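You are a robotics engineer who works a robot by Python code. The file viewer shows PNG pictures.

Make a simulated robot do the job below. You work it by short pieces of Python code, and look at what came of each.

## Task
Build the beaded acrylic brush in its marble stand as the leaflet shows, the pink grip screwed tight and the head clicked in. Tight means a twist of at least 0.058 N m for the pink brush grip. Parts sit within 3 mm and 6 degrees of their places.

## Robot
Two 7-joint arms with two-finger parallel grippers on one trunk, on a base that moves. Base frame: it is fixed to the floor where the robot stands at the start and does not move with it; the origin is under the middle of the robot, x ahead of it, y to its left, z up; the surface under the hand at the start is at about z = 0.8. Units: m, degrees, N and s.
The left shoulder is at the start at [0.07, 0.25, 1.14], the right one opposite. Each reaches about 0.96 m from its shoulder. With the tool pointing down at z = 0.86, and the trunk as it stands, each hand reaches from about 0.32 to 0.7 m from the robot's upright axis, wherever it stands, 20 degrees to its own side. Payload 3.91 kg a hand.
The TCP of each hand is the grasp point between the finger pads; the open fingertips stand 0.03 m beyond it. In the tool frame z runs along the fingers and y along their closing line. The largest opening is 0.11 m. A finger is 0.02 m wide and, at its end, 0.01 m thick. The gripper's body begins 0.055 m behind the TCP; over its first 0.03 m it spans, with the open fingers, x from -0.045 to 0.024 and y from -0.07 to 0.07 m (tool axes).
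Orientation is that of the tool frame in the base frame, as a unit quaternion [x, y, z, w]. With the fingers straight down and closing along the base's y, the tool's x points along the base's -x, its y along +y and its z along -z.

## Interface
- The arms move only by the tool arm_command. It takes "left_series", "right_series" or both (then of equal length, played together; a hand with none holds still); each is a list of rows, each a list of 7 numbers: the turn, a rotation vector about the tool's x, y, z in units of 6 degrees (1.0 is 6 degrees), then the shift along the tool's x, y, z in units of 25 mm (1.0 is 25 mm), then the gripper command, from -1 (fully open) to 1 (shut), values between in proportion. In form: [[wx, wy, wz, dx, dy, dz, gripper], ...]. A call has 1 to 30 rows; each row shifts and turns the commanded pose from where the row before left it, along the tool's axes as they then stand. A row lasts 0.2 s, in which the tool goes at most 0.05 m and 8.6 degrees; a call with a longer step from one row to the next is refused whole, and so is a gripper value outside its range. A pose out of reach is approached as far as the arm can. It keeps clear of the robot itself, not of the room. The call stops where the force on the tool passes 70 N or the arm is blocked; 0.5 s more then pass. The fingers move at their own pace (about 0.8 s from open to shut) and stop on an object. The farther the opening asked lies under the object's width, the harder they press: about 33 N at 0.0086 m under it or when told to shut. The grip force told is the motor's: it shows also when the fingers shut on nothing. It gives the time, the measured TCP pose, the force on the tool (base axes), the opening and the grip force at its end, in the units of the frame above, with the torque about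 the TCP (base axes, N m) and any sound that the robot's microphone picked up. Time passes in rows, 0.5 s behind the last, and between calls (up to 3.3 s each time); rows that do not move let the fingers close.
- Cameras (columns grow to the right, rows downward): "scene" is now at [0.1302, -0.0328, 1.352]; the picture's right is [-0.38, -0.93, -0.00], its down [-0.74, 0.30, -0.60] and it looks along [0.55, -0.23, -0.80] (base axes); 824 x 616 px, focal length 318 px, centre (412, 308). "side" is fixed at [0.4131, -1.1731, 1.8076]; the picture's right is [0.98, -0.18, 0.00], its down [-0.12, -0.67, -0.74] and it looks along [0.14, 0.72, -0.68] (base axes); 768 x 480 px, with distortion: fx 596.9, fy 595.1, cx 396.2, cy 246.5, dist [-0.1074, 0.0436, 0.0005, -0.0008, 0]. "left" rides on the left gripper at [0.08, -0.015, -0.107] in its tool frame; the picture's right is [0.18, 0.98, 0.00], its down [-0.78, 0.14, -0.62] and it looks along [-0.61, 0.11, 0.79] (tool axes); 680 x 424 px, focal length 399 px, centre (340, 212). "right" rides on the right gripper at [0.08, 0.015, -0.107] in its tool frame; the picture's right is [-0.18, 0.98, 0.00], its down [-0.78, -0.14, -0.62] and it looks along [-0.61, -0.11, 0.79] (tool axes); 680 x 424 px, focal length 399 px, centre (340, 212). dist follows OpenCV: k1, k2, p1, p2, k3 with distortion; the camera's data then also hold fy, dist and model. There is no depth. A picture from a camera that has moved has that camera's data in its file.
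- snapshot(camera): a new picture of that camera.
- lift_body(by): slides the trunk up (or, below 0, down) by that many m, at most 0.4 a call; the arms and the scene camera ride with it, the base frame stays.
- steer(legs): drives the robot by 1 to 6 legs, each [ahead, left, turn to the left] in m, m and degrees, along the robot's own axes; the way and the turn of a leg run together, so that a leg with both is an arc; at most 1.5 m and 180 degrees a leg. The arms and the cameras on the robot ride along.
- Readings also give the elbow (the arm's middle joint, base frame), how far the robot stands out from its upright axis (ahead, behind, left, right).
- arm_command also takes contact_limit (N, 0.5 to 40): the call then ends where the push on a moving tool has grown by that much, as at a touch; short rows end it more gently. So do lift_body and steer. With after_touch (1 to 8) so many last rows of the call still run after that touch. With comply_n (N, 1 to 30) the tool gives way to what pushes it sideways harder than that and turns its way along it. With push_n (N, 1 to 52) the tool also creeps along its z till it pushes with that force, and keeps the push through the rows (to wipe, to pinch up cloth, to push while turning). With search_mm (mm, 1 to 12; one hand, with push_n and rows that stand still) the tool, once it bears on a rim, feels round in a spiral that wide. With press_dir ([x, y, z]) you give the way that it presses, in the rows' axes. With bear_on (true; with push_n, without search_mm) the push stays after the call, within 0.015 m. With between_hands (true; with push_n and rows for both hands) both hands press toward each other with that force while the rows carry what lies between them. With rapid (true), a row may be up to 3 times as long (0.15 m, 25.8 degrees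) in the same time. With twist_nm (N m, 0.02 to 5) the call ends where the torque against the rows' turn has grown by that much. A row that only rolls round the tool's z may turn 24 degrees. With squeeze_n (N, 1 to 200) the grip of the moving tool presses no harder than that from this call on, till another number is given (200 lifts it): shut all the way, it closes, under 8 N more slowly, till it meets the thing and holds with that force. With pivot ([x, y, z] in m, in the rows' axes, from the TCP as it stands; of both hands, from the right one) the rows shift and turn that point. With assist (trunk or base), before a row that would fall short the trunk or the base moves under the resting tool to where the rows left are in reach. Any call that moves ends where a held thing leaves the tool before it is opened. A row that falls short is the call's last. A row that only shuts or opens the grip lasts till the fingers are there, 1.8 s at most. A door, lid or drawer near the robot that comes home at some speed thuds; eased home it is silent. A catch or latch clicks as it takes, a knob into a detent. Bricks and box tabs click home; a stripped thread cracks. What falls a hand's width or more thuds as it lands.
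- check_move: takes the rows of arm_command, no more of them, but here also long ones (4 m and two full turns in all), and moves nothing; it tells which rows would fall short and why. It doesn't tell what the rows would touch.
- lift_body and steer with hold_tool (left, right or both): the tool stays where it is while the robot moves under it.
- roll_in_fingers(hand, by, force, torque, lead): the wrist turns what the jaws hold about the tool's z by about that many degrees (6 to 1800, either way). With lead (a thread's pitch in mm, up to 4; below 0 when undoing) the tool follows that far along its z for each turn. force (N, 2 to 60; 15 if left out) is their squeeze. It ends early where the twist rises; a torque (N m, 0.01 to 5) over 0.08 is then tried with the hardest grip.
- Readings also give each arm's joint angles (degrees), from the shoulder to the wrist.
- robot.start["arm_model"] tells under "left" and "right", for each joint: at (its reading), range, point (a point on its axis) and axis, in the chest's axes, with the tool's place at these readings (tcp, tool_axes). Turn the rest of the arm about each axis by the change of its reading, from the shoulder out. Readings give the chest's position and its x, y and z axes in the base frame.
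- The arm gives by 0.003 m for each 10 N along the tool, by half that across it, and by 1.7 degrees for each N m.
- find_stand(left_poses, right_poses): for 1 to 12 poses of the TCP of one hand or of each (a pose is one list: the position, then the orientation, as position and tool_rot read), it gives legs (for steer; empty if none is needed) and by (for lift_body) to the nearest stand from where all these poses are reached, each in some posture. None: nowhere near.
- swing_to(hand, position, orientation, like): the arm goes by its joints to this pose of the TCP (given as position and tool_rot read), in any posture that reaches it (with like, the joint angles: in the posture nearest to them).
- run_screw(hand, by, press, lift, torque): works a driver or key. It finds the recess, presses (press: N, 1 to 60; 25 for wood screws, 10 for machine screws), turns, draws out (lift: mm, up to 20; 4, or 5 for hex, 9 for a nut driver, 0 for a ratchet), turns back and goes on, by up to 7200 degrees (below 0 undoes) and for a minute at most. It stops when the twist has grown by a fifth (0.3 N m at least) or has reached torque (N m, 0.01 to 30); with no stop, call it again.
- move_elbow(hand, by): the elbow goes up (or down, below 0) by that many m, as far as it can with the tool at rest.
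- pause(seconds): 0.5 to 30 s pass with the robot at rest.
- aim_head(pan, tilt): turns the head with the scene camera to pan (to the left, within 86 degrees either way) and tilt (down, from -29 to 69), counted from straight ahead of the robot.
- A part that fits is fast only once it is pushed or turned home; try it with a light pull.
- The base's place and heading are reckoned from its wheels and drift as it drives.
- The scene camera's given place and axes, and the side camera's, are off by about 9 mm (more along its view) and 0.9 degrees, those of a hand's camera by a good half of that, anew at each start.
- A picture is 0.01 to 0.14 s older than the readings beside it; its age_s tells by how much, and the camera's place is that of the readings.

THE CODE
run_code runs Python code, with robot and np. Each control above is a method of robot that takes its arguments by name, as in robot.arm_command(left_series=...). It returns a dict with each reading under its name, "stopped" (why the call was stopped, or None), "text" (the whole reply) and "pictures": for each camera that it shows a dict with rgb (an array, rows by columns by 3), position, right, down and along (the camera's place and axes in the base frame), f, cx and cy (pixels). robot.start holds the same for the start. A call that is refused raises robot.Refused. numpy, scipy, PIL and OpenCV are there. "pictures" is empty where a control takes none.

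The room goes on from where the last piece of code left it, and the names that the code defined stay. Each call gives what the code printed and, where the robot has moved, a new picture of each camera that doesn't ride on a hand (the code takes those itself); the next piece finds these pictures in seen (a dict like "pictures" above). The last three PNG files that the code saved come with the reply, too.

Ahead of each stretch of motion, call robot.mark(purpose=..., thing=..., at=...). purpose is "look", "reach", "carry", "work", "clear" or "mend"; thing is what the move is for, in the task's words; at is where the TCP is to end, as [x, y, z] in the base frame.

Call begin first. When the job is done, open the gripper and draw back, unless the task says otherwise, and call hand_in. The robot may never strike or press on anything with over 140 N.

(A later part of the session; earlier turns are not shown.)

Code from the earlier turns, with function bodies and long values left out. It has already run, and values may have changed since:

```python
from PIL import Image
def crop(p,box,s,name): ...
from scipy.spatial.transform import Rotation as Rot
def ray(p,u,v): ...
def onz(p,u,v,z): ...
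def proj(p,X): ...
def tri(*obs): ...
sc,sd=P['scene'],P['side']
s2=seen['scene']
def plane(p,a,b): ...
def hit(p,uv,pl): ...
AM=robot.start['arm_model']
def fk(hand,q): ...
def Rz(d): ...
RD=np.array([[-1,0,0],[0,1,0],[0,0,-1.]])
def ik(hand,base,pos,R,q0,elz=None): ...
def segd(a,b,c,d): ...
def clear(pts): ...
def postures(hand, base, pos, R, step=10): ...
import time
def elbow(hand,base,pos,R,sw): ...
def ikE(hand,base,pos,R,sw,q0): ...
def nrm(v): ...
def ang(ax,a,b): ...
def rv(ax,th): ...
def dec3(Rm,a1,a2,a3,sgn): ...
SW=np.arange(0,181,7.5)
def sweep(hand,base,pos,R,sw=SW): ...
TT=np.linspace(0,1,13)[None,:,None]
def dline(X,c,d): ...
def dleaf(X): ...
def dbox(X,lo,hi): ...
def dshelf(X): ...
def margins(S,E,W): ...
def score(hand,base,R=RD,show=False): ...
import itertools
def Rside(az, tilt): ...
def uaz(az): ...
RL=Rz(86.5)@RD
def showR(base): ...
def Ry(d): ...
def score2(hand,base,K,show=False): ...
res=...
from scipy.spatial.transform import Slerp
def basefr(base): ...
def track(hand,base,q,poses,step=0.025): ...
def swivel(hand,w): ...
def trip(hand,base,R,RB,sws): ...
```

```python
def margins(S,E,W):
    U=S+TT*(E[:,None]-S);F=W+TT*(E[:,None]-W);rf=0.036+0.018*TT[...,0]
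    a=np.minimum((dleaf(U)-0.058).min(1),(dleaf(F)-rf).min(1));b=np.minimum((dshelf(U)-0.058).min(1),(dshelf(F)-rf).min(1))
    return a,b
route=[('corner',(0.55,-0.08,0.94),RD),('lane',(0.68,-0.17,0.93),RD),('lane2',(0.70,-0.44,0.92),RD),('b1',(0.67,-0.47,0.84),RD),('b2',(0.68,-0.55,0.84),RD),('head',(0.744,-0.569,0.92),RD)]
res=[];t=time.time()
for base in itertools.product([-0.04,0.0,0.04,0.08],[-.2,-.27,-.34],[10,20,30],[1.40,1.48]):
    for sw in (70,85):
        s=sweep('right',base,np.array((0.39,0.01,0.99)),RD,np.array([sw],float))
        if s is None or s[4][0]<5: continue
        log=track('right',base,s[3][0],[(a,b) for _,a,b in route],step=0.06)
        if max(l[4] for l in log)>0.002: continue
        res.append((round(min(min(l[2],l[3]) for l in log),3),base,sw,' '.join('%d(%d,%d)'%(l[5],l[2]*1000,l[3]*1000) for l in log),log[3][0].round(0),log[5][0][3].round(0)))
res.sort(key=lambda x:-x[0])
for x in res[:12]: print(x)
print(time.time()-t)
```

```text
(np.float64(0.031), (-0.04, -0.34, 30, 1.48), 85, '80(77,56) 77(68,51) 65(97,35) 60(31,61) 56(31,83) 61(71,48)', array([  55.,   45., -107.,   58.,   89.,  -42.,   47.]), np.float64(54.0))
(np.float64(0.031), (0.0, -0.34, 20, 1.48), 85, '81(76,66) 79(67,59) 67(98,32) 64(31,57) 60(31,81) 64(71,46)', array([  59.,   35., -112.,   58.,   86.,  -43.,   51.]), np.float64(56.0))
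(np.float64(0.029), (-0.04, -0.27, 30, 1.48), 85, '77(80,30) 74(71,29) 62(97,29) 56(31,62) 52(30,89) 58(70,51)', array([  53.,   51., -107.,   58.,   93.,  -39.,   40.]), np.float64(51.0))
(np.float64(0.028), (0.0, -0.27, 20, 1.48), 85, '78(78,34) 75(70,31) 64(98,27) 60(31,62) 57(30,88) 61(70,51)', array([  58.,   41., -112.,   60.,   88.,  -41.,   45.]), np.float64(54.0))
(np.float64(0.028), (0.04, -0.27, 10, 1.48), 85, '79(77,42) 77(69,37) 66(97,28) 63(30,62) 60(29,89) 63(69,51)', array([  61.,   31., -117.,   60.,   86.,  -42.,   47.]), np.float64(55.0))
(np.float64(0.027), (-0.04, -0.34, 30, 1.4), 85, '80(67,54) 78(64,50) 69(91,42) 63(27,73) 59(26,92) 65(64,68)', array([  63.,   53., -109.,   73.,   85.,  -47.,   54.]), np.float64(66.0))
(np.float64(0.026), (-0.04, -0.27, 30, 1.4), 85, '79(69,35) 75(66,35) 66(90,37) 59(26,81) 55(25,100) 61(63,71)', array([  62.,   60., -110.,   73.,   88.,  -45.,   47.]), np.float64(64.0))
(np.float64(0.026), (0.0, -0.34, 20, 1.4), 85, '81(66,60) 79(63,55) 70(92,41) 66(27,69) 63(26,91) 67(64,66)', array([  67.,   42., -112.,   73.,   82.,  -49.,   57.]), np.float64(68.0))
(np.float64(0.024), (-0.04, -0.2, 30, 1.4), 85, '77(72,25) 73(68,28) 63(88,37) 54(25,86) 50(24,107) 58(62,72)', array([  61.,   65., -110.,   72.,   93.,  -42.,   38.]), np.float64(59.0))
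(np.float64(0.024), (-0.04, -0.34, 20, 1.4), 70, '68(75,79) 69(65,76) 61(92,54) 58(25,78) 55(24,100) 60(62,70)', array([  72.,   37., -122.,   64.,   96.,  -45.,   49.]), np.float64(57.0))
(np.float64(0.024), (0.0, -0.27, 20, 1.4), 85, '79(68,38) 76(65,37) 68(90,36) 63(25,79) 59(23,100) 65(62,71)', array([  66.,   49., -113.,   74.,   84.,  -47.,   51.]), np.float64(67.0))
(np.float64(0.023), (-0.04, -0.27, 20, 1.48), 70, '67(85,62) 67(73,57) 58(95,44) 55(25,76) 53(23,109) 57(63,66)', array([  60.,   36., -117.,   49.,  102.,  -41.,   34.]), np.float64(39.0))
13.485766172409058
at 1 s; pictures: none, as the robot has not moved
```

```python
B0=np.array([0,0,0,1.14]);B1=np.array([-0.01,-0.33,22,1.46])
def holdsim(hand,q,bases,pos,R):
    for a,b in zip(bases[:-1],bases[1:]):
        for s in np.linspace(0,1,25)[1:]:
            l=track(hand,tuple(a+s*(b-a)),q,[(pos,R)])[0];q=l[0]
        print('  ',hand,b,q.round(0),l[1].round(2),round(l[5]),round(l[4],4))
    return q
for mid in (np.array([0,0,0,1.46]),np.array([-0.01,-0.33,22,1.14])):
    q=holdsim('right',AM['right']['at'],[B0,mid,B1],(0.458,-0.43,1.151),RD)
    for l in track('right',tuple(B1),q,[((0.43,-0.15,1.12),RD),((0.42,-0.02,1.0),RD)]+[(a,b) for _,a,b in route]): print('      ',l[0].round(0),l[1].round(2),round(l[5]),round(l[2],3),round(l[3],3),round(l[4],4))
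    ql=holdsim('left',AM['left']['at'],[B0,mid,B1],(0.5,-0.032,1.063),RD)
for az in (86.5,110,146.5):
  for nm,tl,dist,z in [('hold',28,0.035,0.832),('wait',0,0.14,0.92)]:
    s=sweep('left',tuple(B1),np.array([0.39,0.01,z])+dist*uaz(az),Rside(az,tl))
    S,E,W,Q,mg=s;i=np.where(mg>5)[0]
    print(az,nm,''.join('.' if m>5 else 'j' for m in mg),(Q[i[len(i)//2]].round(0),E[i[len(i)//2]].round(2)) if len(i) else '')
```

```text
right [0.   0.   0.   1.46] [-47. 121.  13. 116.  95. -47.  40.] [ 0.24 -0.59  1.59] 50 0.0
   right [-0.01 -0.33 22.    1.46] [-58. 136.  26. 132.  80. -45. 101.] [ 0.49 -0.69  1.6 ] 48 0.0
       [-64. 145.  54. 114.  88. -52. 120.] [ 0.51 -0.62  1.6 ] 61 0.246 0.042 0.2131
       [-64. 145.  52. 106.  78. -45. 134.] [ 0.52 -0.62  1.6 ] 59 0.333 0.014 0.416
       [-64. 145.  43.  93.  86. -36. 112.] [ 0.52 -0.62  1.6 ] 53 0.326 -0.04 0.4181
       [-64. 145.  36.  79. 108. -32.  79.] [ 0.52 -0.62  1.59] 47 0.334 -0.044 0.3942
       [-64. 145.  18.  81. 125. -22.  48.] [ 0.52 -0.63  1.59] 32 0.292 -0.044 0.2649
       [-64. 145.  12.  83. 123. -11.  51.] [ 0.52 -0.63  1.59] 26 0.263 -0.044 0.3378
       [-64. 145.   9.  81. 136. -11.  32.] [ 0.52 -0.63  1.59] 24 0.264 -0.044 0.3343
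       [-64. 145.   9.  73. 150. -24.  16.] [ 0.52 -0.63  1.59] 24 0.272 -0.045 0.2697
   left [0.   0.   0.   1.46] [  70.   14.  -98.   94. -110.   80.  -97.] [0.44 0.33 1.33] 95 0.0
   left [-0.01 -0.33 22.    1.46] [  74.   25.  -99.   89. -105.   75. -136.] [0.23 0.2  1.36] 88 0.0
   right [-0.01 -0.33 22.    1.14] [ -8. 139.  26. 127. 138. -71.  66.] [ 0.3  -0.75  1.44] 49 0.0
   right [-0.01 -0.33 22.    1.46] [-53. 145.  18. 132.  82. -35. 104.] [ 0.49 -0.64  1.65] 37 0.0006
       [-64. 145.  54. 114.  88. -52. 120.] [ 0.51 -0.62  1.6 ] 61 0.243 0.042 0.2131
       [-64. 145.  52. 106.  78. -45. 134.] [ 0.52 -0.62  1.6 ] 59 0.333 0.014 0.416
       [-64. 145.  43.  93.  86. -36. 112.] [ 0.52 -0.62  1.6 ] 53 0.326 -0.04 0.4181
       [-64. 145.  36.  79. 108. -32.  79.] [ 0.52 -0.62  1.59] 47 0.334 -0.044 0.3942
       [-64. 145.  18.  81. 125. -22.  48.] [ 0.52 -0.63  1.59] 32 0.292 -0.044 0.2649
       [-64. 145.  12.  83. 123. -11.  51.] [ 0.52 -0.63  1.59] 26 0.263 -0.044 0.3378
       [-64. 145.   9.  81. 136. -11.  32.] [ 0.52 -0.63  1.59] 24 0.264 -0.044 0.3343
       [-64. 145.   9.  73. 150. -24.  16.] [ 0.52 -0.63  1.59] 24 0.272 -0.045 0.2697
   left [-0.01 -0.33 22.    1.14] [  93.   27.  -77.   95.  -86.  104. -133.] [0.24 0.22 1.16] 98 0.0
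   left [-0.01 -0.33 22.    1.46] [  69.   26.  -91.   89. -109.   79. -137.] [0.22 0.2  1.33] 95 0.0
86.5 hold jjjjj.................... (array([  36.,   20.,  -58.,   31.,  -68.,   85., -131.]), array([0.13, 0.13, 1.16]))
Traceback (most recent call last):
  File "code14", line 16, in <module>
    S,E,W,Q,mg=s;i=np.where(mg>5)[0]
    ^^^^^^^^^^
TypeError: cannot unpack non-iterable NoneType object
at 1 s; pictures: none, as the robot has not moved
```

```python
for az in (146.5,130):
  for nm,tl,dist,z in [('hold',28,0.035,0.832),('wait',0,0.14,0.92),('wait',8,0.16,0.95)]:
    s=sweep('left',tuple(B1),np.array([0.39,0.01,z])+dist*uaz(az),Rside(az,tl))
    if s is None: print(az,nm,'X');continue
    S,E,W,Q,mg=s;i=np.where(mg>5)[0]
    print(az,nm,''.join('.' if m>5 else 'j' for m in mg),(Q[i[len(i)//2]].round(0),E[i[len(i)//2]].round(2)) if len(i) else '')
R26=Rz(26.5)@RD
def handpts(p,R):
    L=[(x,y,z) for x in(-.045,.03) for y in(-.085,.085) for z in(-.055,-.12)]+[(0,y,.03) for y in(-.07,.07)]+[(.11,y,z) for y in(-.01,.04) for z in(-.09,-.13)]
    return np.array(L)@R.T+p
def swingsim(hand,base,qa,qb):
    Rb,c=basefr(base)
    for s in np.linspace(0,1,11):
        q=np.array(qa)+s*(np.array(qb)-qa);p,R,pts,_=fk(hand,q);w=pts@Rb.T+c;H=handpts(Rb@p+c,Rb@R);a,b=margins(w[1],w[3][None],w[5])
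        print('   %.1f'%s,(Rb@p+c).round(2),(Rb@R)[:,2].round(2),w[3].round(2),a.round(3),b.round(3),dleaf(H).min().round(3),dshelf(H).min().round(3))
s=sweep('right',tuple(B1),np.array((0.47,-0.10,1.0)),R26,np.array([80.]));qb=s[3][0];print(qb)
swingsim('right',tuple(B1),[-58,136,26,132,80,-45,101],qb)
print('swing before the drive, trunk high')
s=sweep('right',(0,0,0,1.46),np.array((0.44,-0.3,1.16)),RD,np.array([90.]));qc=s[3][0];print(qc)
swingsim('right',(0,0,0,1.46),[-47,121,13,116,95,-47,40],qc)
print('swing at the start')
s=sweep('right',(0,0,0,1.14),np.array((0.44,-0.3,1.15)),RD,np.array([90.]));qd=s[3][0];print(qd)
swingsim('right',(0,0,0,1.14),AM['right']['at'],qd)
```

```text
146.5 hold jjjjj.................... (array([   5.,   36.,  -45.,   77.,  -53.,   23., -106.]), array([-0.08,  0.15,  1.13]))
146.5 wait jjj...................... (array([ -12.,   38.,  -23.,   79.,  -23.,   53., -136.]), array([-0.17,  0.13,  1.14]))
146.5 wait jjjj..................... (array([ -20.,   41.,  -14.,   90.,  -36.,   46., -122.]), array([-0.21,  0.14,  1.17]))
130 hold jjjjj.................... (array([  11.,   35.,  -45.,   68.,  -58.,   42., -108.]), array([-0.04,  0.16,  1.13]))
130 wait jjj...................... (array([   3.,   40.,  -31.,   65.,  -30.,   70., -128.]), array([-0.1 ,  0.17,  1.15]))
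130 wait jjjj..................... (array([  -3.,   44.,  -23.,   76.,  -40.,   64., -118.]), array([-0.14,  0.18,  1.17]))
[  75.3248    8.2837 -112.4309   82.5725   77.6354  -64.3557   75.4591]
   0.0 [ 0.46 -0.43  1.15] [ 0.01  0.01 -1.  ] [ 0.49 -0.69  1.6 ] [0.249] [0.095] 0.098 0.127
   0.1 [ 0.53 -0.53  1.16] [ 0.1  -0.02 -0.99] [ 0.43 -0.78  1.61] [0.251] [0.056] 0.065 0.077
   0.2 [ 0.56 -0.61  1.15] [ 0.12 -0.   -0.99] [ 0.37 -0.85  1.57] [0.237] [0.045] 0.067 0.084
   0.3 [ 0.55 -0.65  1.11] [ 0.08  0.07 -0.99] [ 0.33 -0.89  1.5 ] [0.194] [0.069] 0.038 0.128
   0.4 [ 0.53 -0.63  1.04] [ 0.01  0.19 -0.98] [ 0.31 -0.9   1.42] [0.131] [0.119] 0.04 0.19
   0.5 [ 0.51 -0.55  0.99] [-0.09  0.31 -0.95] [ 0.32 -0.87  1.33] [0.065] [0.167] 0.006 0.236
   0.6 [ 0.5  -0.44  0.95] [-0.2   0.39 -0.9 ] [ 0.36 -0.81  1.26] [0.02] [0.194] 0.008 0.237
   0.7 [ 0.48 -0.33  0.94] [-0.29  0.38 -0.88] [ 0.41 -0.73  1.23] [0.006] [0.187] 0.002 0.249
   0.8 [ 0.46 -0.23  0.95] [-0.32  0.29 -0.9 ] [ 0.47 -0.63  1.24] [0.023] [0.135] 0.006 0.256
   0.9 [ 0.45 -0.15  0.97] [-0.23  0.15 -0.96] [ 0.51 -0.53  1.28] [0.062] [0.071] 0.002 0.228
   1.0 [ 0.47 -0.1   1.  ] [-0.  0. -1.] [ 0.52 -0.43  1.35] [0.127] [0.021] 0.045 0.215
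swing before the drive, trunk high
[ 68.3048  66.0196 -84.4375 125.468   74.7241 -83.5166  59.8732]
   0.0 [ 0.46 -0.43  1.15] [ 0.01  0.01 -1.  ] [ 0.24 -0.59  1.59] [0.252] [0.106] 0.102 0.128
   0.1 [ 0.44 -0.47  1.17] [ 0.02 -0.03 -1.  ] [ 0.19 -0.61  1.59] [0.274] [0.129] 0.121 0.131
   0.2 [ 0.42 -0.5   1.17] [ 0.01 -0.03 -1.  ] [ 0.14 -0.63  1.58] [0.288] [0.154] 0.138 0.143
   0.3 [ 0.4  -0.51  1.16] [ 0.01 -0.   -1.  ] [ 0.11 -0.64  1.55] [0.291] [0.173] 0.149 0.158
   0.4 [ 0.38 -0.5   1.15] [-0.    0.04 -1.  ] [ 0.09 -0.65  1.52] [0.286] [0.184] 0.152 0.17
   0.5 [ 0.38 -0.47  1.14] [-0.02  0.08 -1.  ] [ 0.08 -0.65  1.48] [0.274] [0.186] 0.148 0.176
   0.6 [ 0.39 -0.44  1.13] [-0.03  0.12 -0.99] [ 0.09 -0.65  1.44] [0.261] [0.179] 0.14 0.175
   0.7 [ 0.4  -0.4   1.13] [-0.04  0.14 -0.99] [ 0.12 -0.64  1.41] [0.25] [0.165] 0.131 0.168
   0.8 [ 0.41 -0.36  1.13] [-0.04  0.13 -0.99] [ 0.15 -0.64  1.39] [0.246] [0.147] 0.123 0.157
   0.9 [ 0.43 -0.33  1.14] [-0.03  0.08 -1.  ] [ 0.19 -0.62  1.39] [0.25] [0.129] 0.118 0.143
   1.0 [ 0.44 -0.3   1.16] [ 0.  0. -1.] [ 0.24 -0.61  1.4 ] [0.262] [0.115] 0.115 0.131
swing at the start
[ 124.5612   62.8566  -97.7306  119.5646  115.4764 -102.2078   58.4111]
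   0.0 [ 0.45 -0.43  1.16] [ 0.01 -0.   -1.  ] [ 0.12 -0.58  1.36] [0.257] [0.111] 0.108 0.129
   0.1 [ 0.43 -0.47  1.15] [ 0.04  0.07 -1.  ] [ 0.07 -0.61  1.33] [0.268] [0.148] 0.126 0.145
   0.2 [ 0.41 -0.49  1.14] [ 0.06  0.16 -0.98] [ 0.04 -0.62  1.28] [0.266] [0.177] 0.135 0.165
   0.3 [ 0.4  -0.49  1.12] [ 0.07  0.26 -0.96] [ 0.03 -0.64  1.23] [0.254] [0.194] 0.133 0.181
   0.4 [ 0.4  -0.48  1.1 ] [ 0.06  0.34 -0.94] [ 0.04 -0.65  1.19] [0.234] [0.198] 0.125 0.188
   0.5 [ 0.41 -0.45  1.09] [ 0.04  0.39 -0.92] [ 0.07 -0.65  1.16] [0.213] [0.189] 0.114 0.186
   0.6 [ 0.42 -0.41  1.09] [ 0.    0.4  -0.92] [ 0.11 -0.65  1.14] [0.199] [0.172] 0.105 0.177
   0.7 [ 0.43 -0.38  1.1 ] [-0.03  0.37 -0.93] [ 0.15 -0.64  1.14] [0.197] [0.15] 0.097 0.165
   0.8 [ 0.44 -0.34  1.11] [-0.04  0.29 -0.96] [ 0.19 -0.63  1.16] [0.208] [0.129] 0.097 0.152
   0.9 [ 0.44 -0.32  1.13] [-0.04  0.16 -0.99] [ 0.22 -0.62  1.2 ] [0.227] [0.117] 0.103 0.142
   1.0 [ 0.44 -0.3   1.15] [-0. -0. -1.] [ 0.24 -0.6   1.25] [0.252] [0.116] 0.11 0.138
at 1 s; pictures: none, as the robot has not moved
```

```python
robot.mark(purpose="reach",thing="green brush rod",at=[0.458,-0.43,1.151])
r=robot.lift_body(by=0.32,hold_tool="both")
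print(r['text'])
```

```text
clock: 6.8
left_position: [0.5, -0.033, 1.0642]
left_tool_rot: [0.0, 1.0, 0.001, -0.001]
left_wrist_force: [-0.8, 1.2, 0.2]
left_moment: [-0.01, 0.0, 0.0]
left_finger_gap: 0.1101
left_grip_force: 0.1
left_joint angles: [70.6, 14.1, -97.6, 95.1, -110.2, 79.9, -95.9]
left_elbow: [0.4406, 0.325, 1.3299]
right_position: [0.4572, -0.4294, 1.1507]
right_tool_rot: [0.0, 1.0, 0.001, -0.001]
right_wrist_force: [0.0, -0.3, -0.3]
right_moment: [-0.01, -0.02, 0.02]
right_finger_gap: 0.1098
right_grip_force: 0.1
right_joint angles: [-45.8, 120.4, 12.3, 116.7, 94.4, -47.8, 40.8]
right_elbow: [0.2292, -0.5917, 1.591]
trunk travel left (down, up): [-0.895, 0.045]
robot x, y, heading: [0.0014, 0.0006, 0.2]
stands out: [0.545, 0.29, 0.391, 0.682]
chest position: [0.0056, -0.0015, 1.4601]
chest axes: [[1.0, 0.0, -0.0036], [0.0, 1.0, 0.0016], [0.0036, -0.0016, 1.0]]
head pan, tilt: [-22.1, 22.0]
at 7 s; pictures: scene, side
```

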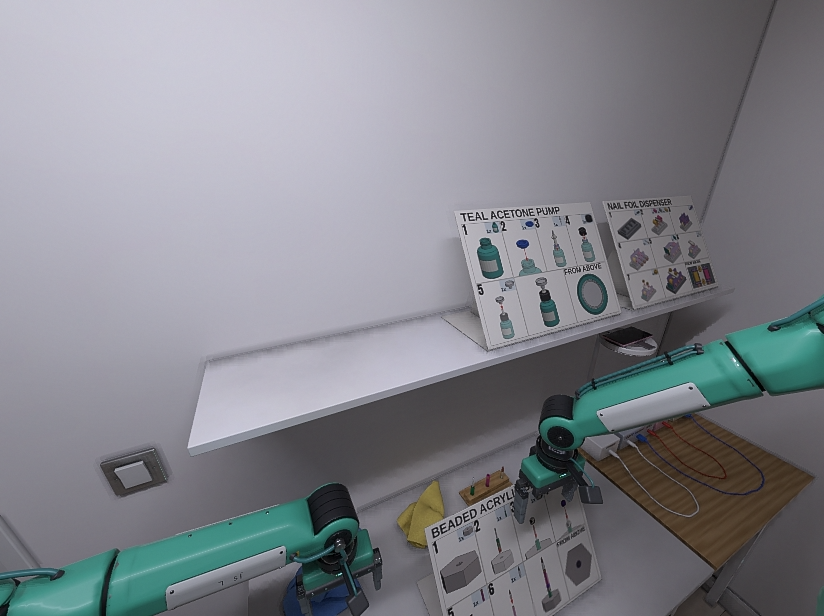

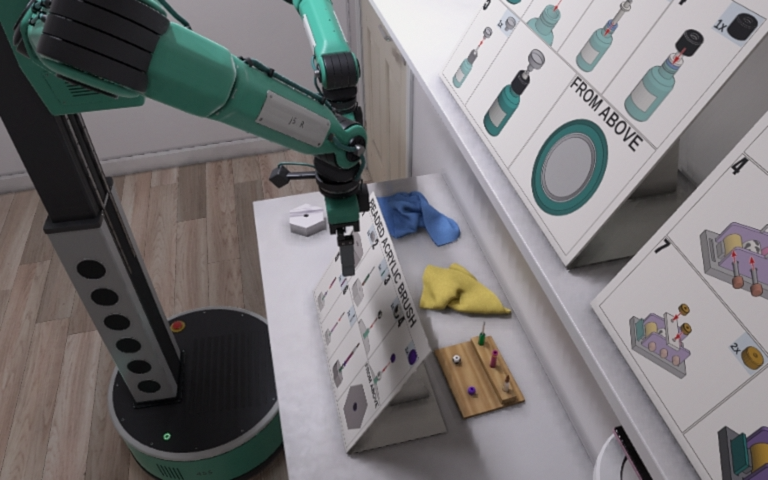

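```python
s3=seen['scene']
print('shelf corner top',tri((s3,187,447),(s2,95,198)),'under',tri((s3,191,456),(s2,101,216)),'back',tri((s3,207,361),(s2,155,189)))
print('leaflet TL',tri((s3,424,528),(s2,425,403),(sc,425,193)))
print('pump BL',tri((s3,488,349),(s2,503,181)),'BR',tri((s3,621,312),(s2,657,177)))
print('rod',tri((s3,473,493),(sd,481.4,344.4)),'pink',tri((s3,488,486),(sd,493,367)))
B1=np.array([-0.01,-0.33,22,1.46]);Bh=np.array([0,0,0,1.46])
for tgt,sw in (((0.42,-0.25,1.14),90),((0.42,-0.25,1.14),100),((0.42,-0.25,1.14),110)):
    s=sweep('right',tuple(Bh),np.array(tgt),RD,np.array([float(sw)]));qc=s[3][0];print(sw,qc.round(0))
    q=holdsim('right',qc,[Bh,B1],tgt,RD)
    print(swivel('right',fk('right',q)[2]))
    for l in track('right',tuple(B1),q,[((0.44,-0.11,1.0),R26),((0.55,-0.08,0.94),R26),((0.69,-0.17,0.93),R26),((0.70,-0.42,0.92),R26),((0.67,-0.47,0.84),R26),((0.68,-0.55,0.84),R26)]): print('      ',l[0].round(0),l[1].round(2),round(l[5]),round(l[2],3),round(l[3],3),round(l[4],4))
swingsim('right',tuple(Bh),r['right_joint angles'],sweep('right',tuple(Bh),np.array(tgt),RD,np.array([100.]))[3][0])
```

```text
shelf corner top (array([0.5713, 0.1196, 1.3863]), [0.0021, 0.0021]) under (array([0.5713, 0.1193, 1.3694]), [0.0027, 0.0027]) back (array([0.8097, 0.133 , 1.3884]), [0.0027, 0.0027])
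leaflet TL (array([ 0.5554, -0.2304,  1.0442]), [0.002, 0.0013, 0.0015])
pump BL (array([ 0.6251, -0.4001,  1.4   ]), [0.0016, 0.0016]) BR (array([ 0.6466, -0.8207,  1.4068]), [0.0001, 0.0001])
rod (array([ 0.7169, -0.4672,  0.8446]), [0.0049, 0.0049]) pink (array([ 0.7229, -0.5245,  0.842 ]), [0.0063, 0.0063])
90 [ 69.  60. -90. 128.  71. -83.  70.]
   right [-0.01 -0.33 22.    1.46] [ 68.  34. -88. 121.  69. -91. 109.] [ 0.52 -0.61  1.33] 100 0.0
100.17595750996219
       [ 62.  12. -96.  88.  63. -78.  76.] [ 0.5  -0.47  1.28] 100 0.124 0.038 0.0
       [ 61.   5. -95.  59.  68. -70.  54.] [ 0.48 -0.42  1.27] 98 0.062 0.079 0.0
       [ 62.   9. -91.  40.  75. -66.  30.] [ 0.49 -0.44  1.27] 95 0.057 0.083 0.0
       [ 58.  41. -91.  67.  75. -61.  26.] [ 0.49 -0.66  1.29] 84 0.084 0.074 0.0
       [ 51.  41. -92.  62.  74. -52.  23.] [ 0.47 -0.68  1.26] 79 0.016 0.093 0.0
       [ 49.  47. -91.  61.  79. -49.  14.] [ 0.45 -0.71  1.27] 74 0.016 0.123 0.0
100 [ 53.  58. -71. 128.  67. -91.  66.]
   right [-0.01 -0.33 22.    1.46] [  54.   32.  -72.  121.   62. -102.  103.] [ 0.49 -0.61  1.26] 115 0.0
114.5022201714878
       [ 53.  12. -84.  88.  54. -86.  70.] [ 0.47 -0.48  1.23] 114 0.117 0.107 0.0
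       [ 55.   5. -83.  59.  58. -76.  51.] [ 0.46 -0.42  1.23] 112 0.054 0.133 0.0
       [ 58.   8. -78.  40.  64. -70.  29.] [ 0.48 -0.44  1.25] 107 0.049 0.101 0.0
       [ 50.  40. -77.  67.  67. -67.  24.] [ 0.47 -0.67  1.26] 95 0.07 0.102 0.0
       [ 43.  41. -78.  62.  66. -58.  20.] [ 0.45 -0.68  1.24] 90 0.004 0.115 0.0
       [ 41.  47. -76.  61.  71. -55.  12.] [ 0.43 -0.72  1.25] 84 0.005 0.136 0.0
110 [  39.   54.  -54.  128.   63. -100.   62.]
   right [-0.01 -0.33 22.    1.46] [  42.   27.  -60.  121.   55. -112.   97.] [ 0.45 -0.6   1.2 ] 127 0.0
127.4470421688834
       [ 45.  11. -74.  88.  46. -92.  65.] [ 0.44 -0.48  1.19] 125 0.107 0.135 0.0
       [ 50.   3. -73.  59.  49. -80.  48.] [ 0.44 -0.42  1.21] 122 0.048 0.14 0.0
       [ 55.   7. -68.  40.  55. -73.  27.] [ 0.47 -0.44  1.24] 117 0.042 0.101 0.0
       [ 44.  38. -65.  67.  60. -72.  21.] [ 0.45 -0.67  1.24] 104 0.057 0.102 0.0
       [ 37.  39. -66.  62.  60. -62.  18.] [ 0.43 -0.68  1.21] 99 -0.007 0.115 0.0
       [ 35.  45. -64.  61.  64. -59.  10.] [ 0.42 -0.72  1.23] 94 -0.006 0.136 0.0
   0.0 [ 0.46 -0.43  1.16] [ 0.01 -0.   -1.  ] [ 0.23 -0.59  1.59] [0.256] [0.109] 0.106 0.129
   0.1 [ 0.43 -0.47  1.16] [ 0.   -0.03 -1.  ] [ 0.18 -0.61  1.58] [0.273] [0.134] 0.126 0.138
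   0.2 [ 0.41 -0.49  1.16] [-0.01 -0.03 -1.  ] [ 0.14 -0.63  1.56] [0.281] [0.158] 0.142 0.154
   0.3 [ 0.39 -0.49  1.15] [-0.03 -0.   -1.  ] [ 0.11 -0.64  1.53] [0.28] [0.177] 0.151 0.171
   0.4 [ 0.37 -0.48  1.14] [-0.05  0.03 -1.  ] [ 0.09 -0.65  1.49] [0.273] [0.188] 0.154 0.185
   0.5 [ 0.37 -0.45  1.12] [-0.06  0.07 -1.  ] [ 0.09 -0.65  1.45] [0.261] [0.191] 0.15 0.194
   0.6 [ 0.37 -0.42  1.11] [-0.07  0.1  -0.99] [ 0.1  -0.65  1.41] [0.247] [0.187] 0.14 0.195
   0.7 [ 0.38 -0.38  1.11] [-0.08  0.11 -0.99] [ 0.12 -0.64  1.37] [0.237] [0.176] 0.132 0.191
   0.8 [ 0.39 -0.33  1.11] [-0.07  0.1  -0.99] [ 0.16 -0.62  1.34] [0.233] [0.16] 0.126 0.181
   0.9 [ 0.41 -0.29  1.12] [-0.05  0.06 -1.  ] [ 0.2  -0.6   1.33] [0.237] [0.145] 0.122 0.168
   1.0 [ 0.42 -0.25  1.14] [ 0.  0. -1.] [ 0.25 -0.58  1.33] [0.25] [0.134] 0.124 0.157
at 7 s; pictures: none, as the robot has not moved
```

```python
for B1 in (np.array([-0.01,-0.33,22,1.46]),np.array([-0.03,-0.34,25,1.46])):
  for tgt,sw in (((0.39,-0.22,1.10),80),((0.39,-0.22,1.10),86),((0.38,-0.2,1.06),80),((0.38,-0.2,1.06),86)):
    s=sweep('right',tuple(Bh),np.array(tgt),RD,np.array([float(sw)]));qc=s[3][0];print(tgt,sw,qc.round(0))
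    q=holdsim('right',qc,[Bh,B1],tgt,RD)
    print('      ',' '.join('%d(%d,%d)'%(l[5],l[2]*1000,l[3]*1000) for l in track('right',tuple(B1),q,[(tgt,RD),((0.43,-0.10,0.96),R26),((0.55,-0.08,0.94),R26),((0.69,-0.17,0.93),R26),((0.70,-0.42,0.92),R26),((0.67,-0.47,0.84),R26),((0.68,-0.55,0.84),R26),((0.735,-0.575,0.93),R26),((0.71,-0.4,0.93),R26),((0.69,-0.17,0.93),R26),((0.55,-0.08,0.94),R26),((0.39,0.01,1.0),R26)])))
swingsim('right',tuple(Bh),r['right_joint angles'],qc)
```

```text
(0.39, -0.22, 1.1) 80 [  80.   54. -111.  130.   66.  -72.   81.]
   right [-0.01 -0.33 22.    1.46] [  75.   26. -103.  118.   69.  -79.  117.] [ 0.54 -0.55  1.36] 90 0.0
       90(224,11) 88(108,12) 86(69,59) 84(65,63) 74(93,47) 69(25,66) 65(25,96) 68(41,59) 75(105,49) 84(95,45) 86(65,62) 91(81,67)
(0.39, -0.22, 1.1) 86 [  72.   55. -101.  130.   65.  -77.   79.]
   right [-0.01 -0.33 22.    1.46] [ 68.  27. -95. 118.  66. -86. 114.] [ 0.52 -0.56  1.33] 98 0.0
       97(199,33) 95(104,37) 93(65,81) 90(60,75) 79(87,63) 74(19,81) 70(19,111) 73(36,70) 81(99,63) 90(91,60) 93(60,75) 98(76,84)
(0.38, -0.2, 1.06) 80 [  76.   49. -113.  127.   61.  -70.   85.]
   right [-0.01 -0.33 22.    1.46] [  70.   23. -103.  113.   65.  -79.  117.] [ 0.53 -0.53  1.33] 93 0.0
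       92(194,26) 89(108,29) 88(69,62) 85(64,65) 75(92,50) 70(24,68) 65(24,98) 69(40,61) 76(104,51) 85(94,47) 87(64,64) 92(80,70)
(0.38, -0.2, 1.06) 86 [  68.   51. -104.  127.   59.  -75.   82.]
   right [-0.01 -0.33 22.    1.46] [ 64.  24. -97. 113.  62. -84. 114.] [ 0.51 -0.54  1.3 ] 100 0.0
       99(173,55) 96(104,58) 94(64,83) 91(60,76) 80(87,64) 75(19,82) 70(19,112) 74(36,71) 81(98,64) 91(91,61) 94(60,76) 99(76,85)
(0.39, -0.22, 1.1) 80 [  80.   54. -111.  130.   66.  -72.   81.]
   right [-0.03 -0.34 25.    1.46] [  76.   29. -103.  117.   70.  -78.  116.] [ 0.53 -0.55  1.37] 89 0.0
       88(227,19) 87(110,19) 86(70,64) 84(65,71) 73(92,54) 68(23,70) 64(23,101) 68(40,62) 75(103,53) 84(92,52) 85(65,71) 90(82,75)
(0.39, -0.22, 1.1) 86 [  72.   55. -101.  130.   65.  -77.   79.]
   right [-0.03 -0.34 25.    1.46] [ 69.  30. -95. 117.  67. -85. 113.] [ 0.52 -0.57  1.33] 96 0.0
       96(207,37) 94(106,40) 92(66,85) 90(60,83) 79(86,69) 74(18,85) 69(18,115) 73(35,72) 80(98,67) 90(89,66) 92(60,83) 97(77,90)
(0.38, -0.2, 1.06) 80 [  76.   49. -113.  127.   61.  -70.   85.]
   right [-0.03 -0.34 25.    1.46] [  71.   26. -103.  112.   66.  -77.  116.] [ 0.52 -0.53  1.34] 91 0.0
       91(197,30) 88(110,32) 87(69,67) 85(64,73) 74(91,56) 69(22,72) 65(23,103) 69(39,63) 75(103,55) 85(92,54) 86(64,73) 91(81,77)
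(0.38, -0.2, 1.06) 86 [  68.   51. -104.  127.   59.  -75.   82.]
   right [-0.03 -0.34 25.    1.46] [ 65.  27. -96. 112.  63. -83. 113.] [ 0.51 -0.54  1.3 ] 98 0.0
       98(181,56) 95(106,59) 93(65,87) 90(60,84) 79(86,70) 74(17,86) 70(18,116) 73(35,73) 81(97,68) 90(89,67) 93(60,84) 98(77,91)
   0.0 [ 0.46 -0.43  1.16] [ 0.01 -0.   -1.  ] [ 0.23 -0.59  1.59] [0.256] [0.109] 0.106 0.129
   0.1 [ 0.42 -0.48  1.15] [ 0.   -0.02 -1.  ] [ 0.18 -0.62  1.58] [0.268] [0.144] 0.126 0.148
   0.2 [ 0.39 -0.5   1.14] [-0.01 -0.01 -1.  ] [ 0.13 -0.63  1.56] [0.271] [0.178] 0.142 0.175
   0.3 [ 0.36 -0.5   1.11] [-0.03  0.04 -1.  ] [ 0.1  -0.65  1.52] [0.264] [0.206] 0.148 0.204
   0.4 [ 0.35 -0.47  1.09] [-0.05  0.1  -0.99] [ 0.09 -0.65  1.47] [0.249] [0.225] 0.142 0.229
   0.5 [ 0.34 -0.42  1.06] [-0.07  0.16 -0.99] [ 0.09 -0.65  1.42] [0.23] [0.233] 0.13 0.245
   0.6 [ 0.35 -0.37  1.05] [-0.08  0.2  -0.98] [ 0.12 -0.64  1.38] [0.21] [0.232] 0.118 0.252
   0.7 [ 0.35 -0.31  1.04] [-0.1   0.2  -0.97] [ 0.16 -0.62  1.35] [0.196] [0.224] 0.109 0.251
   0.8 [ 0.36 -0.26  1.04] [-0.1   0.17 -0.98] [ 0.21 -0.6   1.33] [0.19] [0.213] 0.107 0.247
   0.9 [ 0.37 -0.22  1.05] [-0.07  0.1  -0.99] [ 0.26 -0.58  1.34] [0.193] [0.203] 0.126 0.242
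   1.0 [ 0.38 -0.2   1.06] [ 0.  0. -1.] [ 0.32 -0.55  1.36] [0.203] [0.198] 0.121 0.24
at 7 s; pictures: none, as the robot has not moved
```

```python
def quat(R): return Rot.from_matrix(R).as_quat().tolist()
tgt=(0.38,-0.21,1.06)
qc=sweep('right',tuple(Bh),np.array(tgt),RD,np.array([80.]))[3][0]
robot.mark(purpose="reach",thing="green brush rod",at=list(tgt))
r=robot.swing_to(hand="right",position=list(tgt),orientation=quat(RD),like=qc.round(1).tolist())
print(qc.round(0));print(r['text'])
```

```text
[  75.   51. -113.  128.   60.  -70.   84.]
clock: 12.7
left_position: [0.5007, -0.0334, 1.0642]
left_tool_rot: [0.0, 1.0, 0.001, -0.001]
left_wrist_force: [0.7, 0.6, -0.1]
left_moment: [-0.03, 0.02, 0.02]
left_finger_gap: 0.1101
left_grip_force: 0.0
left_joint angles: [70.8, 14.1, -97.5, 95.3, -110.1, 80.1, -95.8]
left_elbow: [0.4406, 0.325, 1.3299]
right_position: [0.3792, -0.2105, 1.0615]
right_tool_rot: [0.002, 1.0, 0.002, 0.0]
right_wrist_force: [-0.5, 0.7, 0.8]
right_moment: [0.03, 0.04, -0.02]
right_finger_gap: 0.1098
right_grip_force: 0.0
right_joint angles: [73.0, 52.0, -109.7, 128.6, 59.7, -71.9, 83.6]
right_elbow: [0.3166, -0.5528, 1.3769]
trunk travel left (down, up): [-0.895, 0.045]
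robot x, y, heading: [0.0014, 0.0006, 0.2]
stands out: [0.545, 0.29, 0.392, 0.632]
chest position: [0.0058, -0.0013, 1.4576]
chest axes: [[1.0, 0.0, -0.0037], [0.0, 1.0, 0.001], [0.0037, -0.001, 1.0]]
head pan, tilt: [-22.1, 22.0]
at 13 s; pictures: scene, side
```

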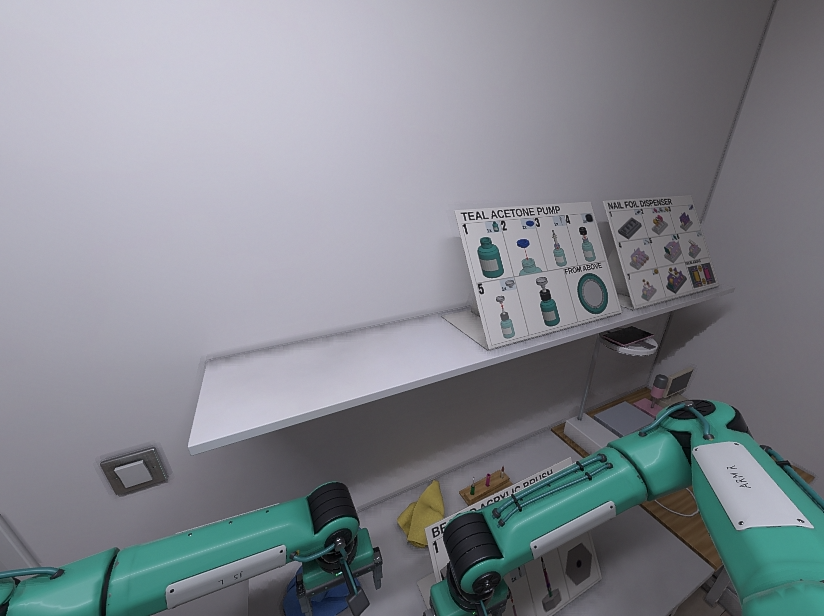

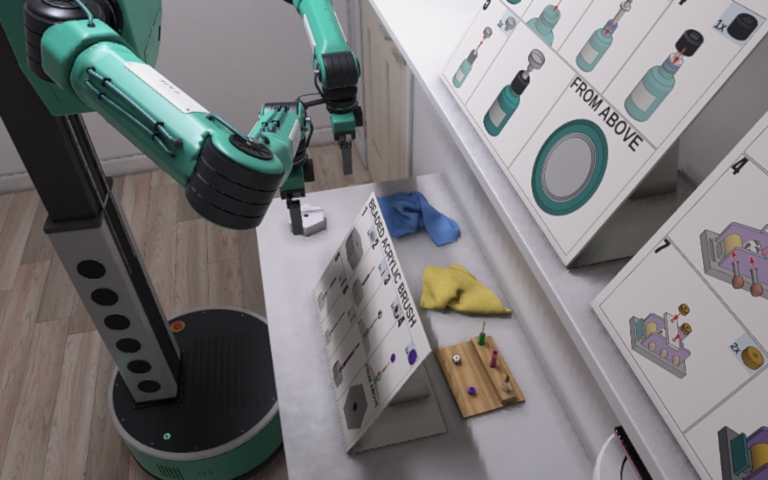

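```python
snapR1=robot.snapshot(camera='right')['pictures']['right']
Image.fromarray(snapR1['rgb']).rotate(180).resize((1360,848),Image.LANCZOS).save('r.png')
robot.mark(purpose="reach",thing="green brush rod",at=[0.38,-0.21,1.06])
r=robot.steer(legs=[[-0.08,-0.327,22]],hold_tool="both")
print(r['text'])
```

```text
clock: 19.9
left_position: [0.4989, -0.0264, 1.0639]
left_tool_rot: [-0.004, 1.0, -0.001, 0.0]
left_wrist_force: [0.0, -0.4, 0.2]
left_moment: [0.01, 0.0, 0.01]
left_finger_gap: 0.1101
left_grip_force: 0.0
left_joint angles: [74.3, 25.6, -98.3, 88.8, -104.5, 74.9, -135.7]
left_elbow: [0.225, 0.2044, 1.3585]
right_position: [0.3793, -0.2046, 1.0599]
right_tool_rot: [-0.004, 1.0, 0.0, -0.002]
right_wrist_force: [0.0, -0.3, -0.7]
right_moment: [0.0, -0.01, 0.02]
right_finger_gap: 0.1098
right_grip_force: 0.0
right_joint angles: [67.9, 24.3, -100.3, 114.0, 63.2, -81.3, 115.5]
right_elbow: [0.519, -0.5419, 1.3187]
trunk travel left (down, up): [-0.895, 0.045]
robot x, y, heading: [-0.013, -0.3332, 22.5]
stands out: [0.644, 0.29, 0.481, 0.466]
chest position: [-0.0087, -0.3309, 1.4593]
chest axes: [[0.9244, 0.3814, -0.0043], [-0.3814, 0.9244, 0.0], [0.004, 0.0017, 1.0]]
head pan, tilt: [-22.1, 22.0]
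at 20 s; pictures: scene, side, r.png
```

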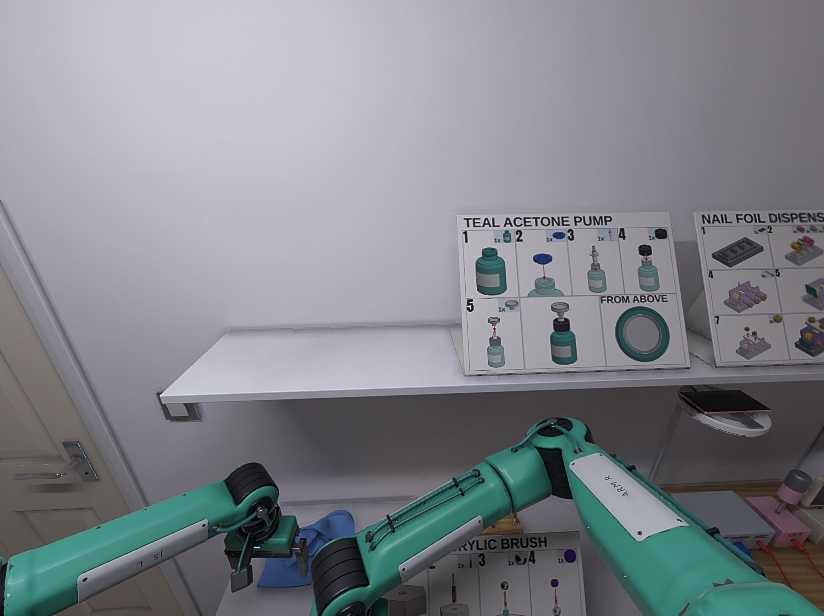

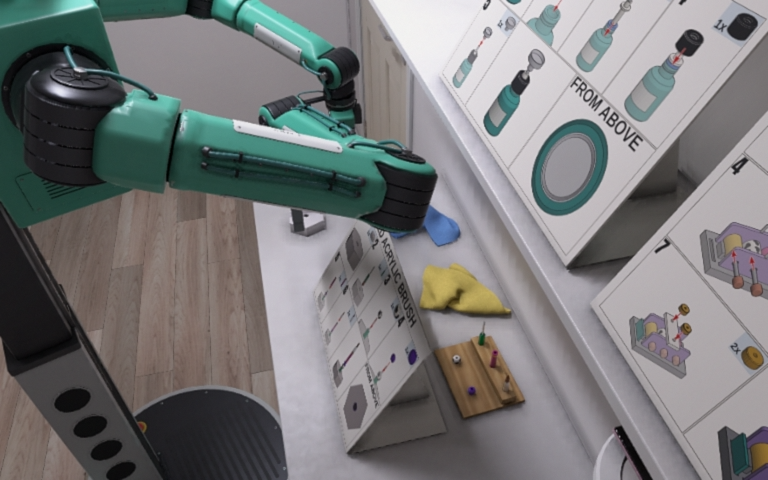

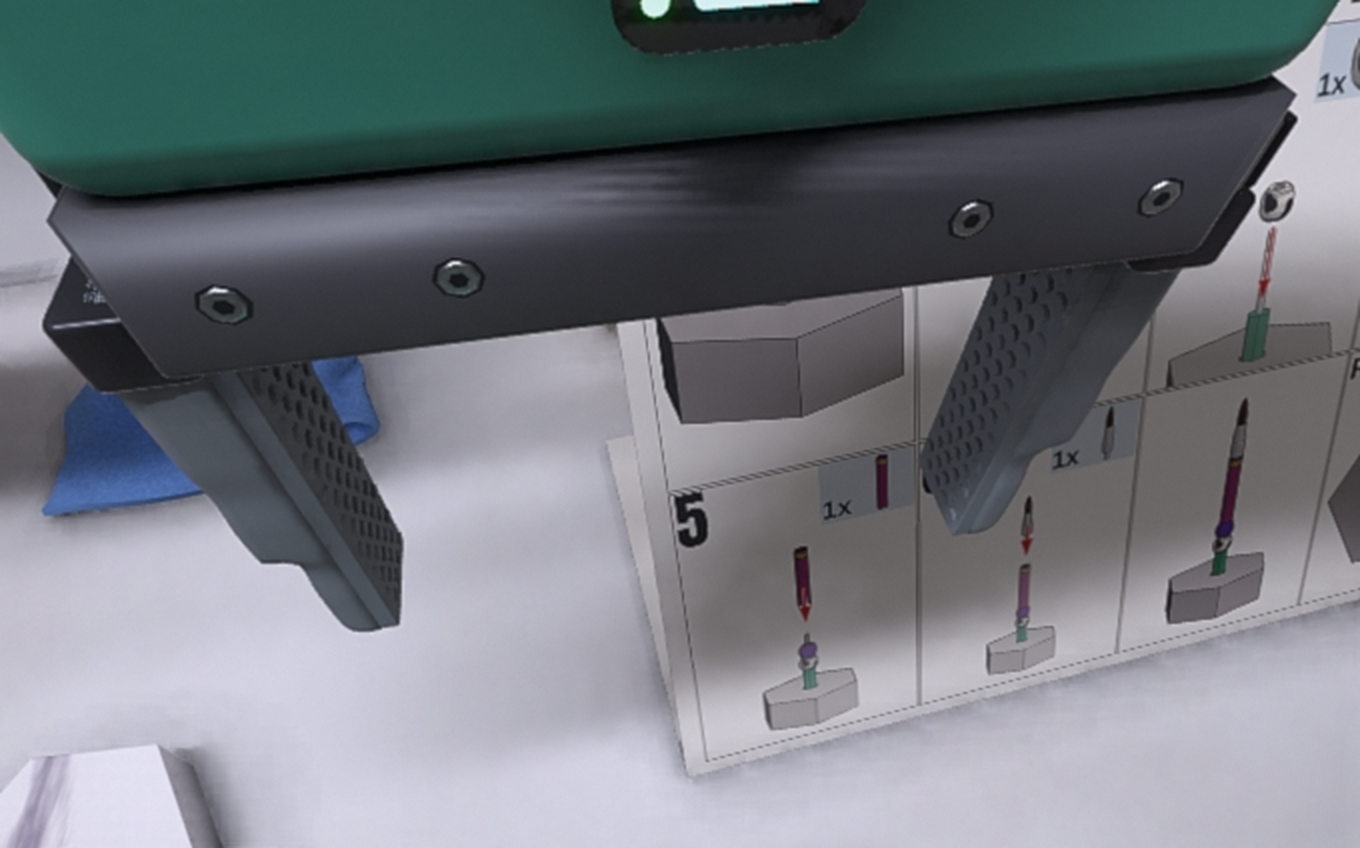

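```python
from scipy.interpolate import CubicSpline, PchipInterpolator
s4=seen['scene']
print('drift check',proj(s4,[0.6251,-0.4001,1.4]),(464,375),proj(s4,[0.6466,-0.8207,1.4068]),(690,367),proj(s4,[0.5713,0.1196,1.3863]),(160,397))
ST=r
def pose(hand,st=None):
    st=st or ST
    return np.array(st[hand+'_position']),Rot.from_quat(st[hand+'_tool_rot']).as_matrix()
def curbase():
    b=ST['robot x, y, heading'];return (b[0],b[1],b[2],ST['chest position'][2])
def G(gap): return float(np.clip(1-2*gap/0.11,-1,1))
def smooth(pts,rad=0.06):
    # polyline with rounded corners, densely sampled
    pts=[np.array(p,float) for p in pts];out=[pts[0]]
    for a,b,c in zip(pts[:-2],pts[1:-1],pts[2:]):
        r1=min(rad,np.linalg.norm(b-a)/2);r2=min(rad,np.linalg.norm(c-b)/2)
        A=b+nrm(a-b)*r1;C=b+nrm(c-b)*r2
        for t in np.linspace(0,1,12): out.append((1-t)**2*A+2*t*(1-t)*b+t*t*C)
    out.append(pts[-1]);out=np.array(out)
    s=np.r_[0,np.cumsum(np.linalg.norm(np.diff(out,axis=0),axis=1)+1e-9)]
    return out,s
def plan(hand,pts,R1=None,n=None,v=0.035,rad=0.06,rspan=(0,1),delay=0,start=None):
    p0,R0=start or pose(hand);R1=R0 if R1 is None else R1
    out,s=smooth([p0]+list(pts),rad);w=Rot.from_matrix(R0.T@R1).as_rotvec()
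    if n is None: n=int(max(s[-1]/v,np.degrees(np.linalg.norm(w))/6/(rspan[1]-rspan[0])))+2
    m=n-delay;vel=np.minimum(np.minimum(np.arange(1,m+1),np.arange(m,0,-1)),2.5);u=np.r_[np.zeros(delay+1),np.cumsum(vel)/vel.sum()]
    return [(np.array([np.interp(x*s[-1],s,out[:,i]) for i in range(3)]),R0@Rot.from_rotvec(w*np.clip((x-rspan[0])/(rspan[1]-rspan[0]),0,1)).as_matrix()) for x in u]
def rows(path,g):
    g=np.broadcast_to(g,len(path)-1)
    return [[*(np.degrees(Rot.from_matrix(a[1].T@b[1]).as_rotvec())/6).tolist(),*((a[1].T@(b[0]-a[0]))/0.025).tolist(),float(x)] for a,b,x in zip(path[:-1],path[1:],g)]
def handpts(p,R):
    L=[(x,y,z) for x in(-.045,.03) for y in(-.085,0,.085) for z in(-.055,-.12)]+[(0,y,.03) for y in(-.04,.04)]+[(.12,y,z) for y in(-.035,.035) for z in(-.09,-.13)]
    return np.array(L)@R.T+p
def simpath(hand,path,verbose=True):
    log=track(hand,curbase(),ST[hand+'_joint angles'],path[1:],step=0.06)
    H=[handpts(*p) for p in path]
    if verbose: print(hand,len(path)-1,'rows; end q',log[-1][0].round(0),'elbow',log[-1][1].round(3),'swivel %d; arm-leaflet %.3f arm-shelf %.3f hand-leaflet %.3f hand-shelf/wall %.3f err %.4f'%(log[-1][5],min(l[2] for l in log),min(l[3] for l in log),min(dleaf(h).min() for h in H),min(dshelf(h).min() for h in H),max(l[4] for l in log)))
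    return log,H
C0=np.array([0.39,0.012,0.83])
pl=plan('left',[(0.40,0.06,1.02),C0+0.15*uaz(146.5)+[0,0,0.09]],Rside(146.5,0),n=22)
pr=plan('right',[(0.43,-0.10,0.97),(0.56,-0.07,0.955),(0.70,-0.15,0.95)],RD,n=22,delay=7)
_,HL=simpath('left',pl);_,HR=simpath('right',pr)
print([round(float(np.linalg.norm(a[:,None]-b[None],axis=-1).min()),2) for a,b in zip(HL,HR)])
print(robot.check_move(left_series=rows(pl,-1),right_series=rows(pr,G(0.04)))['text'])
```

```text
drift check [463.6029 374.1224] (464, 375) [691.1868 365.3891] (690, 367) [153.8638 398.1781] (160, 397)
left 22 rows; end q [  -0.   50.  -49.   78.    6.   52. -154.] elbow [-0.146  0.203  1.191] swivel 81; arm-leaflet 0.230 arm-shelf 0.100 hand-leaflet 0.107 hand-shelf/wall 0.150 err 0.0000
right 22 rows; end q [ 65.   5. -93.  35.  79. -67.  55.] elbow [ 0.489 -0.415  1.289] swivel 92; arm-leaflet 0.077 arm-shelf 0.039 hand-leaflet 0.027 hand-shelf/wall 0.075 err 0.0000
[0.05, 0.05, 0.05, 0.06, 0.07, 0.08, 0.1, 0.11, 0.12, 0.12, 0.1, 0.09, 0.07, 0.07, 0.09, 0.12, 0.15, 0.18, 0.22, 0.27, 0.31, 0.35, 0.37]
every row is in reach
at 20 s; pictures: scene, side
```

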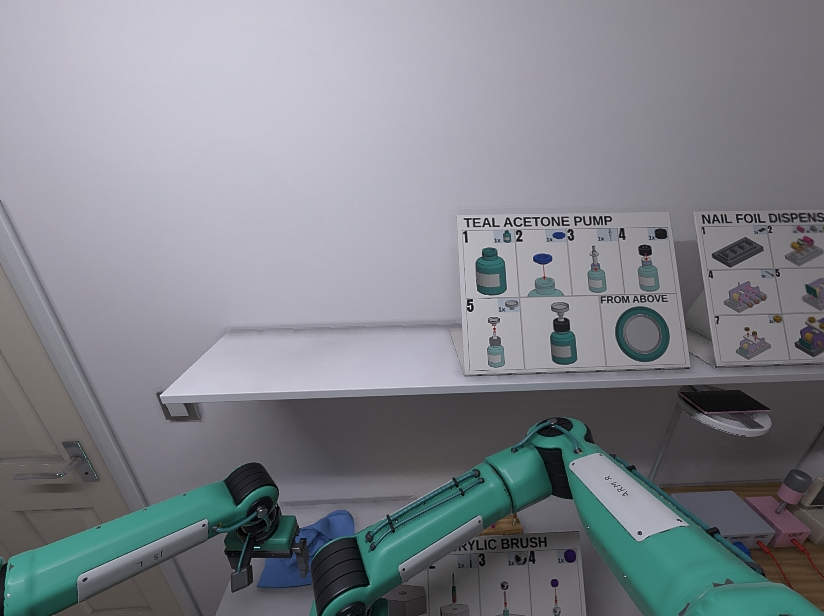

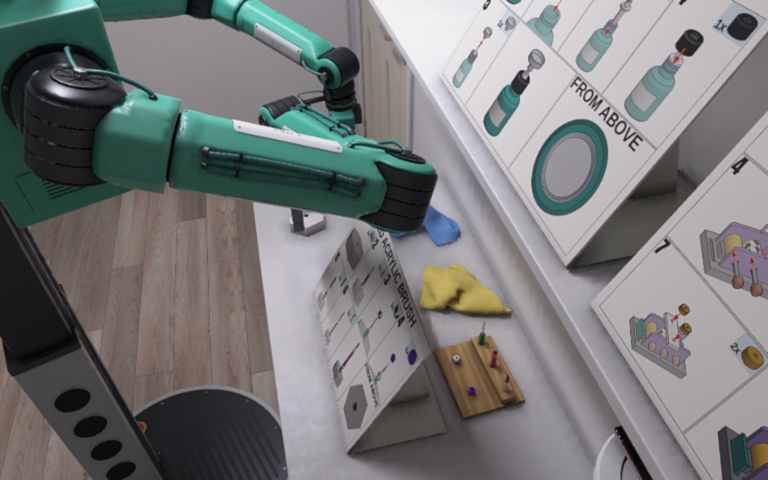

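```python
VIEWS={'left':[],'right':[]}
def snap(hand,tag=''):
    p=robot.snapshot(camera=hand)['pictures'][hand];p=dict(p);p['tag']=tag;p['tcp'],p['R']=pose(hand);p['gap']=ST[hand+'_finger_gap'];VIEWS[hand].append(p);return p
def brief(r,hands=('right',)):
    print('stopped:',r['stopped'],'| clock',r['clock'])
    for h in hands: print(h,'pos',r[h+'_position'],'rot',r[h+'_tool_rot'],'F',r[h+'_wrist_force'],'M',r[h+'_moment'],'gap',r[h+'_finger_gap'],'grip',r[h+'_grip_force'],'q',r[h+'_joint angles'],'elbow',r[h+'_elbow'])
    known=('clock','left_','right_','trunk','robot x','stands','chest','head')
    for l in r['text'].split('\n'):
        if not l.startswith(known): print('>>',l)
def cmd(**kw):
    global ST
    ST=robot.arm_command(**kw);brief(ST,[h for h in('left','right') if h+'_series' in kw]);return ST
def show(p,name,s=2,box=None):
    im=Image.fromarray(p['rgb'])
    if box: im=im.crop(box)
    im.resize((int(im.width*s),int(im.height*s)),Image.BICUBIC).save(name)
pr=plan('right',[(0.42,-0.10,0.975),(0.55,-0.065,0.955)],RD,n=22,delay=9)
lg,_=simpath('right',pr)
robot.mark(purpose="reach",thing="green brush rod",at=[0.55,-0.065,0.955])
cmd(left_series=rows(pl,-1),right_series=rows(pr,[-1]*9+[G(0.04)]*13))
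print(pl[-1][0],quat(pl[-1][1]))
show(snap('left','wait'),'l.png');show(snap('right','corner'),'r.png')
```

```text
right 22 rows; end q [ 64.   3. -97.  57.  72. -69.  81.] elbow [ 0.479 -0.402  1.282] swivel 95; arm-leaflet 0.082 arm-shelf 0.039 hand-leaflet 0.032 hand-shelf/wall 0.173 err 0.0000
stopped: None | clock 25.5
left pos [0.2636, 0.0941, 0.9217] rot [0.678, -0.202, 0.677, 0.202] F [0.2, 0.4, 0.6] M [0.0, 0.03, -0.01] gap 0.1101 grip 0.1 q [-2.0, 50.0, -47.3, 79.2, 4.8, 51.0, -153.5] elbow [-0.1576, 0.2014, 1.1903]
right pos [0.5502, -0.0633, 0.9548] rot [0.0, 1.0, -0.001, 0.0] F [0.0, 0.2, -0.3] M [0.03, 0.02, -0.03] gap 0.0406 grip 0.0 q [64.0, 3.5, -96.9, 57.6, 71.4, -69.6, 81.5] elbow [0.4788, -0.4046, 1.2829]
>> left joints allow a turn about the tool's z of: [50.0, -350.0]
>> right joints allow a turn about the tool's z of: [90.0, -250.0]
[0.2649 0.0948 0.92  ] [0.6771052026951144, -0.2037855355102712, 0.6771052026951145, 0.2037855355102712]
at 25 s; pictures: scene, side, l.png, r.png
```

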